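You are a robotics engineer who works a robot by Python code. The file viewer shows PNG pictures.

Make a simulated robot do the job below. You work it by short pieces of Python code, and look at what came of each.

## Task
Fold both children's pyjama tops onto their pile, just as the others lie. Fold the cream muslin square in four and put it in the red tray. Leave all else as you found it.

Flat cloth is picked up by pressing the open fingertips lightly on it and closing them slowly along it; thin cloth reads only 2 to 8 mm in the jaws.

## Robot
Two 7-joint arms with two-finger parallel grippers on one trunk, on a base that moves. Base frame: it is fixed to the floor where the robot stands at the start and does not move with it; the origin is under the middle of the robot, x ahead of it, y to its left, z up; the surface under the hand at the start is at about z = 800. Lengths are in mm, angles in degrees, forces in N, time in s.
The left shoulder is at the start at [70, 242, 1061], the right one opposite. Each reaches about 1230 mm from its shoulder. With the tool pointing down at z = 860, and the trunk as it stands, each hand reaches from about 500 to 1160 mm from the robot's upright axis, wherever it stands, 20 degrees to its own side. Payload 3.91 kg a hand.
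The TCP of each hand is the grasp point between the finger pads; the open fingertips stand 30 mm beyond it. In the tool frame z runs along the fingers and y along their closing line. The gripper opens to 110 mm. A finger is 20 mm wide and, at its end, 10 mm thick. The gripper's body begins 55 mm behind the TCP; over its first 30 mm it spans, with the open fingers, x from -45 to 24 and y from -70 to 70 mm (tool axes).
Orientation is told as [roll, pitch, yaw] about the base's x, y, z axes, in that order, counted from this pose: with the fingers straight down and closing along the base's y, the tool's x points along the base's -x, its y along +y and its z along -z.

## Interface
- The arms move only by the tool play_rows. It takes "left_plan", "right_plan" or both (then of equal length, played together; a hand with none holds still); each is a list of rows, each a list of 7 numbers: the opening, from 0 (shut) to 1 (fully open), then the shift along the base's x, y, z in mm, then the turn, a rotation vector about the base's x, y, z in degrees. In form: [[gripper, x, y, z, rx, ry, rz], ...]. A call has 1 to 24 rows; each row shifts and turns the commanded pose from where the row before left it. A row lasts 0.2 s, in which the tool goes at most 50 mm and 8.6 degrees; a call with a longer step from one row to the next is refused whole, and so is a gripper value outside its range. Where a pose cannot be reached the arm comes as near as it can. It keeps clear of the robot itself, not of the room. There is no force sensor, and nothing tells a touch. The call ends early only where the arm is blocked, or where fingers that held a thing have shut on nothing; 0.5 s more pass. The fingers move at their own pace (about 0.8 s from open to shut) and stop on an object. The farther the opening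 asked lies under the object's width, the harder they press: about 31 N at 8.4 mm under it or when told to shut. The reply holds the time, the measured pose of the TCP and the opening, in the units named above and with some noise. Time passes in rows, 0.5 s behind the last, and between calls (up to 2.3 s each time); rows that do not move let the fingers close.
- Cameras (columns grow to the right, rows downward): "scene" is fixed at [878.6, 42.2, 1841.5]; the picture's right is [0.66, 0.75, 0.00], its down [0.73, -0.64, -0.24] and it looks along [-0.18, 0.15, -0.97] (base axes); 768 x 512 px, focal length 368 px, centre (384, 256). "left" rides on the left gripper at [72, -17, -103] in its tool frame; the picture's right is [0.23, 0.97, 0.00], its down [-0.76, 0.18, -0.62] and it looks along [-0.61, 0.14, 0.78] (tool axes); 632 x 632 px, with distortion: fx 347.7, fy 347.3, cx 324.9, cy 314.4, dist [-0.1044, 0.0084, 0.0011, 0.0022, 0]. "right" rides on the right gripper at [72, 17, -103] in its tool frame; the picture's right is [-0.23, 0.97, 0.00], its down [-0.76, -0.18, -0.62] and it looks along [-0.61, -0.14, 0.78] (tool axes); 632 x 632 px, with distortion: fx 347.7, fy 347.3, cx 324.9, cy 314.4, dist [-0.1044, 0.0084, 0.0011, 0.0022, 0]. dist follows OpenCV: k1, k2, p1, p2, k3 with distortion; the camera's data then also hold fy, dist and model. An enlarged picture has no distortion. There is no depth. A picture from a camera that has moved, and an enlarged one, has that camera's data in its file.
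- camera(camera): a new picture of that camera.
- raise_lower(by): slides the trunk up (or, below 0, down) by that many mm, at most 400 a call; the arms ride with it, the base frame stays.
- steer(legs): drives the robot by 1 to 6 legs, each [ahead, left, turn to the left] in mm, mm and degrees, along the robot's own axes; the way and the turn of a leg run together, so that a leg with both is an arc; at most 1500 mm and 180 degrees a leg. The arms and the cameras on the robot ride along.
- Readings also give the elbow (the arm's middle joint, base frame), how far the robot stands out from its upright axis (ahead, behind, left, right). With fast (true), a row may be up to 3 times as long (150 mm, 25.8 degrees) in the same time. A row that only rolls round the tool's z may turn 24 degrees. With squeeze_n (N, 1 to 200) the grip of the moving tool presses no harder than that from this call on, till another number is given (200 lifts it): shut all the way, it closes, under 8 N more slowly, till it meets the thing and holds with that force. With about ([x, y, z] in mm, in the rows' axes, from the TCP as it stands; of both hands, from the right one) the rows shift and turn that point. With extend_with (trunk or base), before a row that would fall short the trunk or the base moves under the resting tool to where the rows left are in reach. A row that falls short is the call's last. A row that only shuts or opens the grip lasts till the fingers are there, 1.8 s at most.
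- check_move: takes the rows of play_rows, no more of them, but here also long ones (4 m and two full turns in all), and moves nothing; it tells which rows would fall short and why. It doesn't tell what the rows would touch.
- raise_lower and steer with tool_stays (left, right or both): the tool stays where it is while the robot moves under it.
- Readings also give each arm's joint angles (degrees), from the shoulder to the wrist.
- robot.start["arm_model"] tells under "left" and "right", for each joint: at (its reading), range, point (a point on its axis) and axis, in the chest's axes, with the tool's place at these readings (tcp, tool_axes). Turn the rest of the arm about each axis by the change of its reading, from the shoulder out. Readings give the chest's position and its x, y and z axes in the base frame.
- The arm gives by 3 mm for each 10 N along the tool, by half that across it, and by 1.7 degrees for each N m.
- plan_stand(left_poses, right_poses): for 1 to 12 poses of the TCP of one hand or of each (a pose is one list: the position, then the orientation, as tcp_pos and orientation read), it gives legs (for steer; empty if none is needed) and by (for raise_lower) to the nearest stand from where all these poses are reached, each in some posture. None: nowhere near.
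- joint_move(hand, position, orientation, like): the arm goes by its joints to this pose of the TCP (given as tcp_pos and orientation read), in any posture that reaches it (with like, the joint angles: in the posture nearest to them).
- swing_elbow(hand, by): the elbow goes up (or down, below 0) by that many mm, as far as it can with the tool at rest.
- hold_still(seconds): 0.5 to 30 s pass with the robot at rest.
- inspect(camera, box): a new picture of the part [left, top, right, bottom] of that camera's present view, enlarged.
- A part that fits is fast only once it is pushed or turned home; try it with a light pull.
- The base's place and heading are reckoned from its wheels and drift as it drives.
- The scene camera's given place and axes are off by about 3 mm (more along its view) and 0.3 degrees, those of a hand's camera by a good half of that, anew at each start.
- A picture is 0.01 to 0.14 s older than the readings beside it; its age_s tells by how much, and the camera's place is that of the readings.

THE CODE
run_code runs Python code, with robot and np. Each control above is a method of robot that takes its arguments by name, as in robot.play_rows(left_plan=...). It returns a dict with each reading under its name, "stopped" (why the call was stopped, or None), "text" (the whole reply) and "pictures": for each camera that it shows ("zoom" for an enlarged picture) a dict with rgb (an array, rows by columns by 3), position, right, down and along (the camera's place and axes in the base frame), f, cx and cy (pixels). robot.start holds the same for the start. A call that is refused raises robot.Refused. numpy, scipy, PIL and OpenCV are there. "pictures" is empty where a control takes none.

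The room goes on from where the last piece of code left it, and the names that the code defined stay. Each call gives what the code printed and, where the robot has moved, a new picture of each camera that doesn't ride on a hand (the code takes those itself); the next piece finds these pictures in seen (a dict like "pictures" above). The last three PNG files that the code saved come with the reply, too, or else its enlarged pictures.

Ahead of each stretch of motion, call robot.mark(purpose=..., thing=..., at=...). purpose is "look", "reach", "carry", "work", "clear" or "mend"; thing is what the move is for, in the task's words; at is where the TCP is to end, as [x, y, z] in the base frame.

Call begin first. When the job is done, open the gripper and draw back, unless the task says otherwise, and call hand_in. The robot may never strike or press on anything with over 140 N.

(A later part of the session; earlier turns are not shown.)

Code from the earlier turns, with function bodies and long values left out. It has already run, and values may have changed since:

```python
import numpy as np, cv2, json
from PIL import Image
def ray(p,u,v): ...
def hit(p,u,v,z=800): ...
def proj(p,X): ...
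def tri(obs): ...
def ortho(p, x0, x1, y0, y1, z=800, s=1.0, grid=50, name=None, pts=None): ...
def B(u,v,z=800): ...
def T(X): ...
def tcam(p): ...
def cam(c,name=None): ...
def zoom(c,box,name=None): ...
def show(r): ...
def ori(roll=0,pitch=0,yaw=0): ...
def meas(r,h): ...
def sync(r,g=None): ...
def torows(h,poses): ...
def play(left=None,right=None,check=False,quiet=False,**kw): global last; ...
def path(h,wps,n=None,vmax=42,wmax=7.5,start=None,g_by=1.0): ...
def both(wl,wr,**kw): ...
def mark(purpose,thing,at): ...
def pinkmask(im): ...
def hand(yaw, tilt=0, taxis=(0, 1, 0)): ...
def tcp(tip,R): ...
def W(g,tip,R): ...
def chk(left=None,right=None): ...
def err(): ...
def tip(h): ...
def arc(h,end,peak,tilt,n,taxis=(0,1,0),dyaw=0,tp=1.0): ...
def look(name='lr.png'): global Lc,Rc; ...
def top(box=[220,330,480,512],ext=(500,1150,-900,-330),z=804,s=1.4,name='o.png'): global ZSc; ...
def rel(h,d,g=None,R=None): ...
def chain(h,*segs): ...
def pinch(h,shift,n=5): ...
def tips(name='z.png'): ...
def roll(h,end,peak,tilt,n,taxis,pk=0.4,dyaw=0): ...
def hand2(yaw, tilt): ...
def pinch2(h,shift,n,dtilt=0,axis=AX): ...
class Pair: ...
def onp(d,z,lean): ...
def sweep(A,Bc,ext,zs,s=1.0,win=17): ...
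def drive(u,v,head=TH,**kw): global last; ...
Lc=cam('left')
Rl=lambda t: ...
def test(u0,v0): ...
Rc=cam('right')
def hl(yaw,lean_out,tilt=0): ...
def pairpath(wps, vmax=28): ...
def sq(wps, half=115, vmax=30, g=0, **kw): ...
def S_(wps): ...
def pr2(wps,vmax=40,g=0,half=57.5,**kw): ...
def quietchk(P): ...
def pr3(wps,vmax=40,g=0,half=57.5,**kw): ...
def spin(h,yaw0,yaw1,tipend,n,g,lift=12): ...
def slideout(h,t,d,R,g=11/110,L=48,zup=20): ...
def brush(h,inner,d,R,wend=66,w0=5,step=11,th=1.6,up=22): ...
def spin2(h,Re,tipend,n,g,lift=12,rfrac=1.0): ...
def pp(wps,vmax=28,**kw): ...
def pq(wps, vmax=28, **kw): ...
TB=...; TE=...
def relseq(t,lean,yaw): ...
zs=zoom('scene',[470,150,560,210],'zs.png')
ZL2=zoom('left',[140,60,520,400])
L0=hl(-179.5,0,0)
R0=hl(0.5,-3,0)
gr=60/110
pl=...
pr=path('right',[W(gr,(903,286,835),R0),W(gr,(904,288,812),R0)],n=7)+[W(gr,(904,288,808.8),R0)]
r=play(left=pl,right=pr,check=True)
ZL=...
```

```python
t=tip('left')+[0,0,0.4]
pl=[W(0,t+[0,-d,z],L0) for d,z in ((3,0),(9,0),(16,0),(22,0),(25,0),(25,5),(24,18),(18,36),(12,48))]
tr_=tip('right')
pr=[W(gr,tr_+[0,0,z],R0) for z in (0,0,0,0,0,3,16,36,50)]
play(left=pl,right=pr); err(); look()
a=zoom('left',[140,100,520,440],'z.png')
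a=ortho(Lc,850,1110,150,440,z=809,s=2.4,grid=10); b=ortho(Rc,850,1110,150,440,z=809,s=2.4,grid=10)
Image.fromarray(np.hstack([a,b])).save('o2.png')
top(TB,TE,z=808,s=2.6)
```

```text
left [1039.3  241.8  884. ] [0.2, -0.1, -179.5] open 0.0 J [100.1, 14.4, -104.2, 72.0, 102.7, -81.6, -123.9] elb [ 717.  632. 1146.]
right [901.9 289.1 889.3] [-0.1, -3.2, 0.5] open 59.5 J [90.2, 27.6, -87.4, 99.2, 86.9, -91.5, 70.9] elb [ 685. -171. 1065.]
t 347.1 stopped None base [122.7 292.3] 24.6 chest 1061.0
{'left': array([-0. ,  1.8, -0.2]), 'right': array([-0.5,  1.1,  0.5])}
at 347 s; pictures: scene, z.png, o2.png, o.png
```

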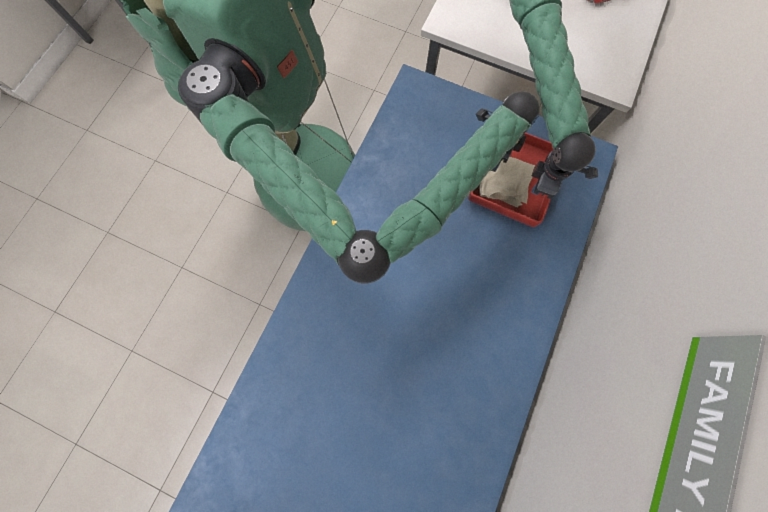

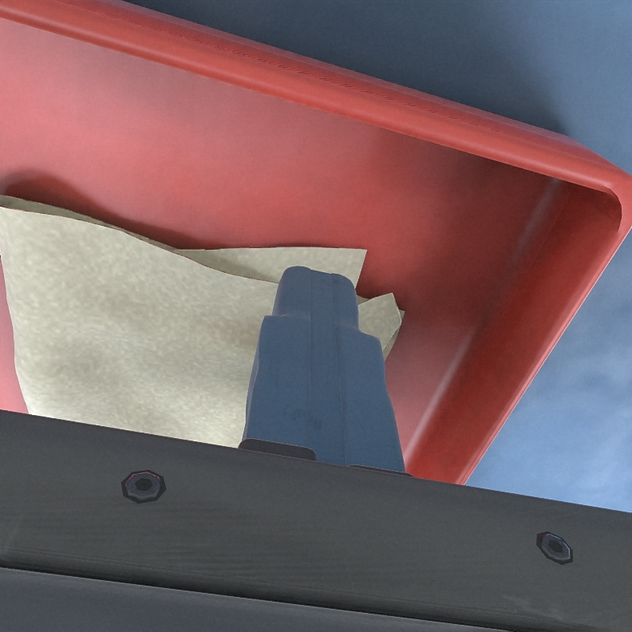

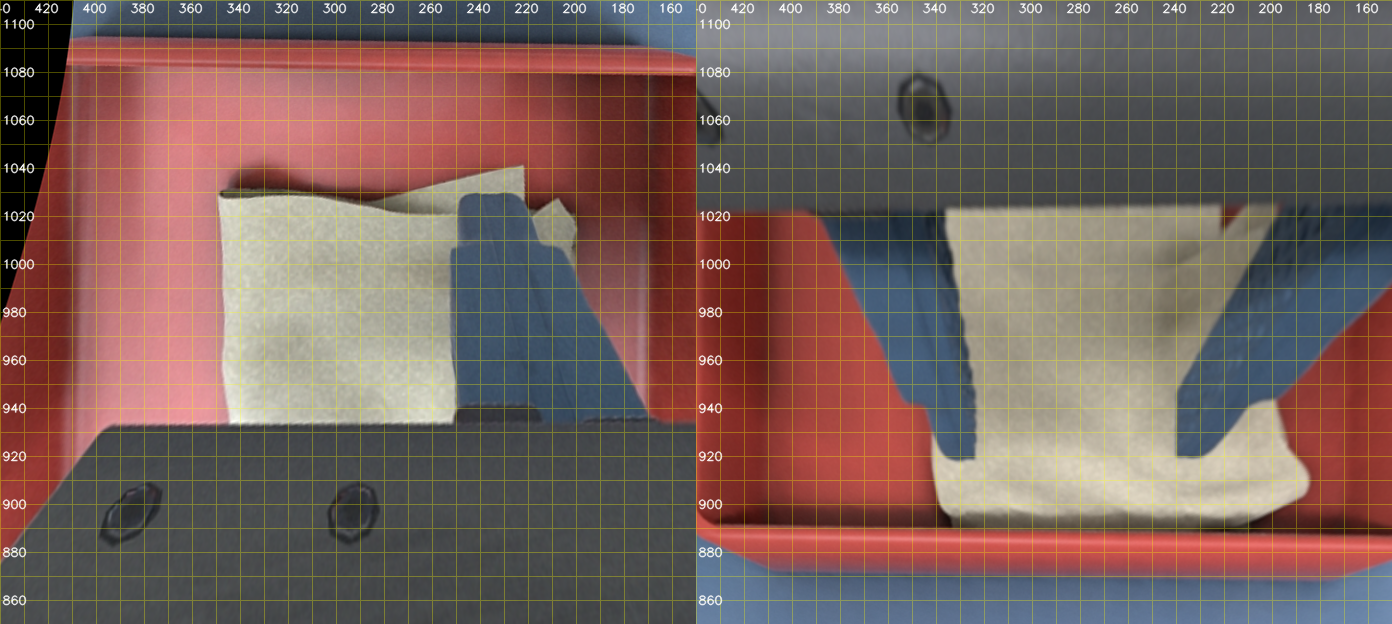

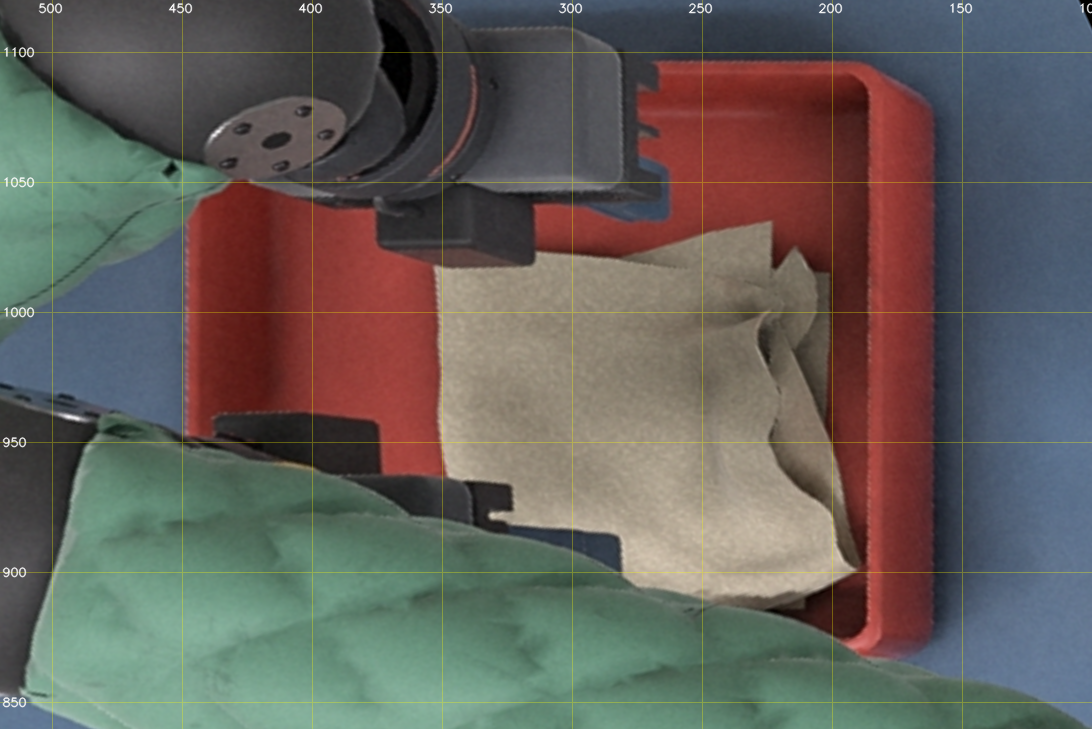

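```python
mark('clear','cream muslin square',(800,420,1060))
wl=[W(0.4,(1030,262,915),hl(-179.5,1,0)),W(1,(950,400,1000),hl(-179.5,1,0)),W(1,(800,470,1030),hl(-179.5,0,0))]
wr=[W(0.7,(890,270,920),hl(0.5,-3,0)),W(1,(800,100,1010),hl(0.5,-3,-12)),W(1,(730,-120,1060),hl(0.5,0,-28))]
P=both(wl,wr,vmax=42)
r=play(**P,check=True)
if 'every row' in r['text']:
    play(**P); look()
    top(TB,TE,z=806,s=2.6)
```

```text
left 14 max step 34.1 0.6
right 14 max step 40.9 3.0
every row is in reach
left [ 800.1  471.8 1059.6] [0.2, -0.2, -179.6] open 110.2 J [116.6, 47.8, -100.7, 113.5, 109.8, -91.2, -115.2] elb [ 543.  908. 1230.]
right [ 729.8 -105.8 1086.2] [-27.7, 0.2, 0.2] open 109.8 J [134.6, 60.8, -118.6, 122.0, 96.4, -111.6, 52.3] elb [ 409. -409. 1253.]
t 350.3 stopped None base [122.7 292.3] 24.6 chest 1059.9
at 350 s; pictures: scene, lr.png, o.png
```

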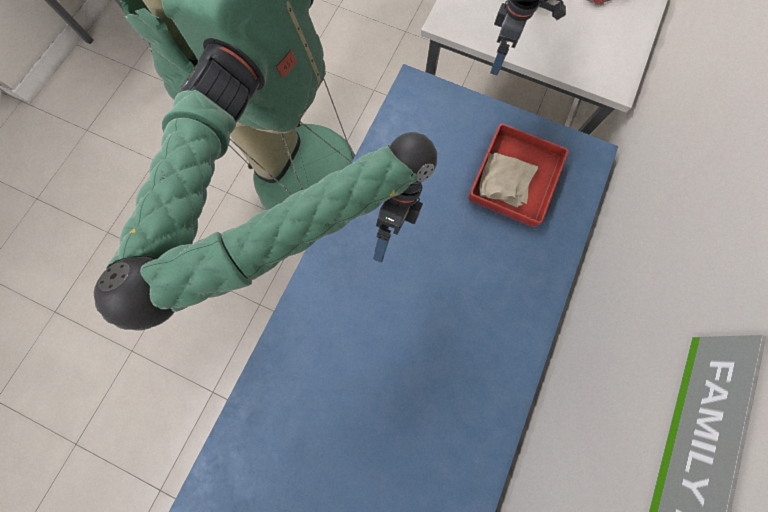

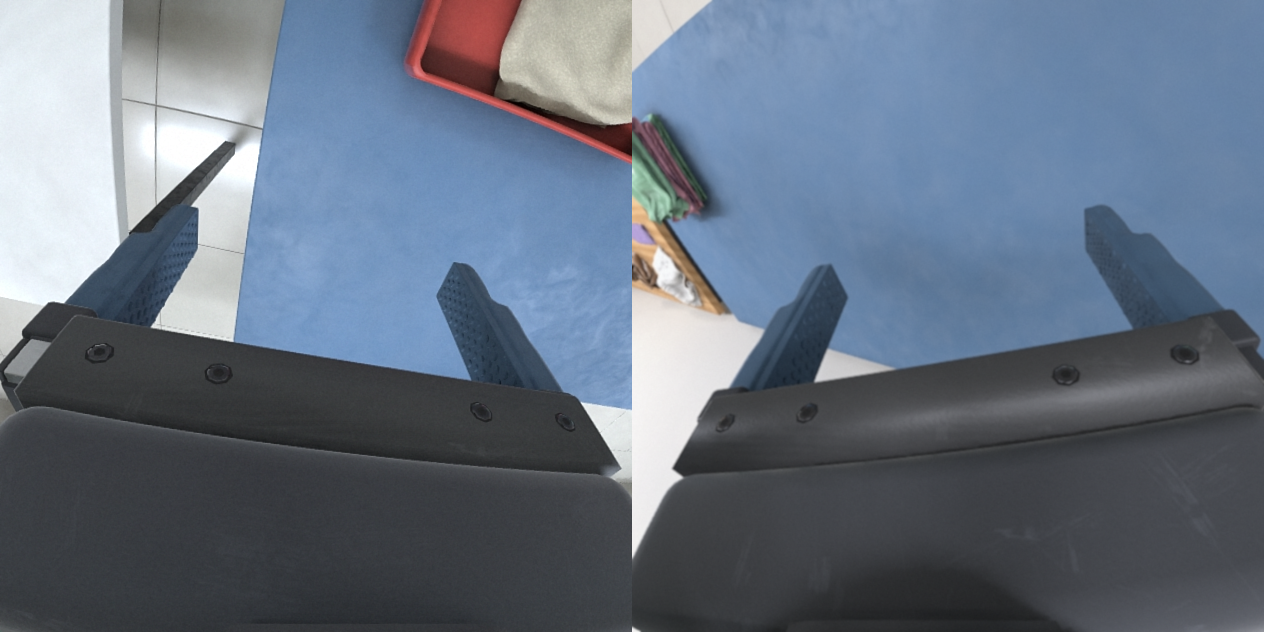

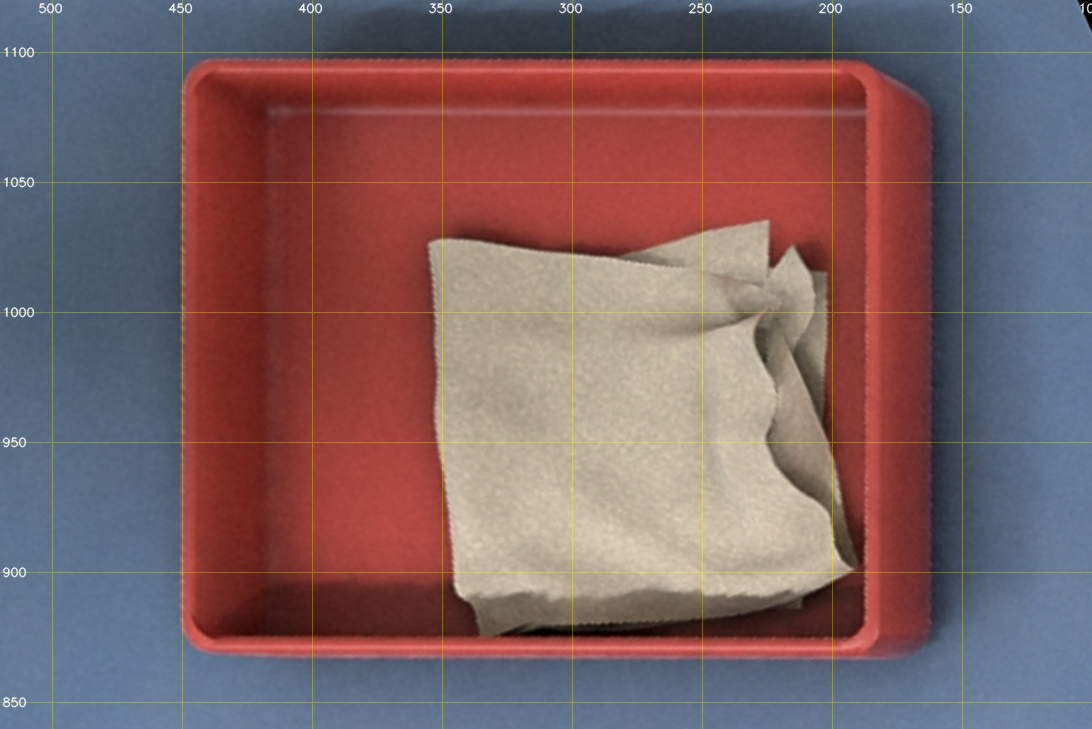

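```python
ZP=zoom('right',[0,95,140,235],'zp.png')
Rc=cam('right')
print('pile base corners',hit(Rc,75,207,801).round(0),hit(Rc,27,114,801).round(0))
ZL=zoom('left',[440,0,632,160],'z.png')
zs=zoom('scene',[455,115,585,235],'zs.png')
```

```text
pile base corners [ 791. -954.  801.] [ 577. -928.  801.]
at 350 s; pictures: zp.png, z.png, zs.png
```

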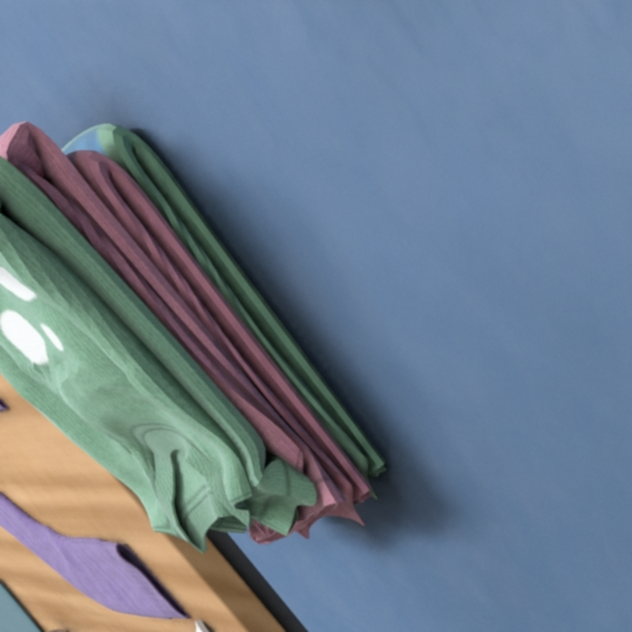

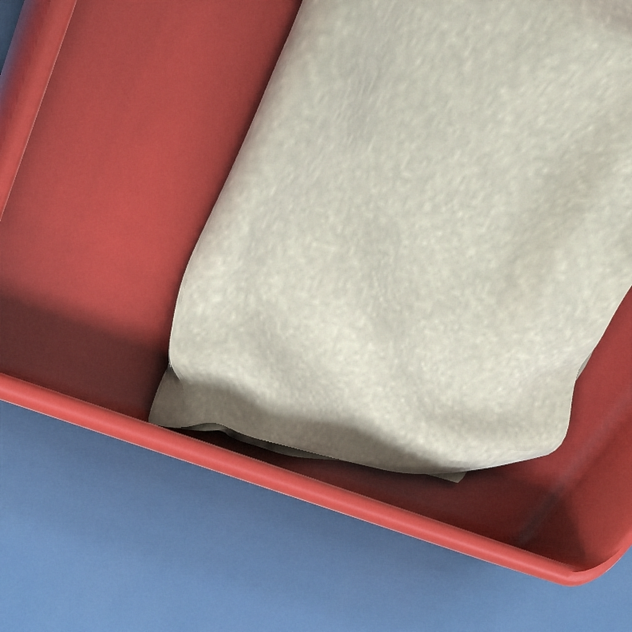

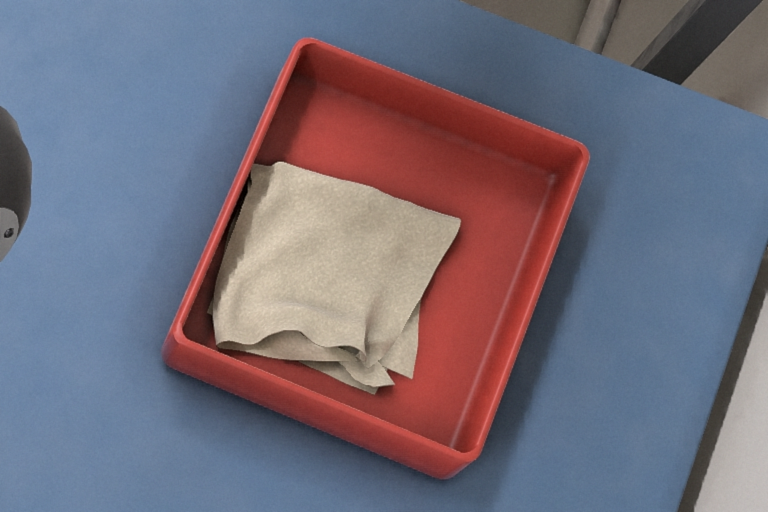

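Request:
hand_in()

```text
Handed in.
```

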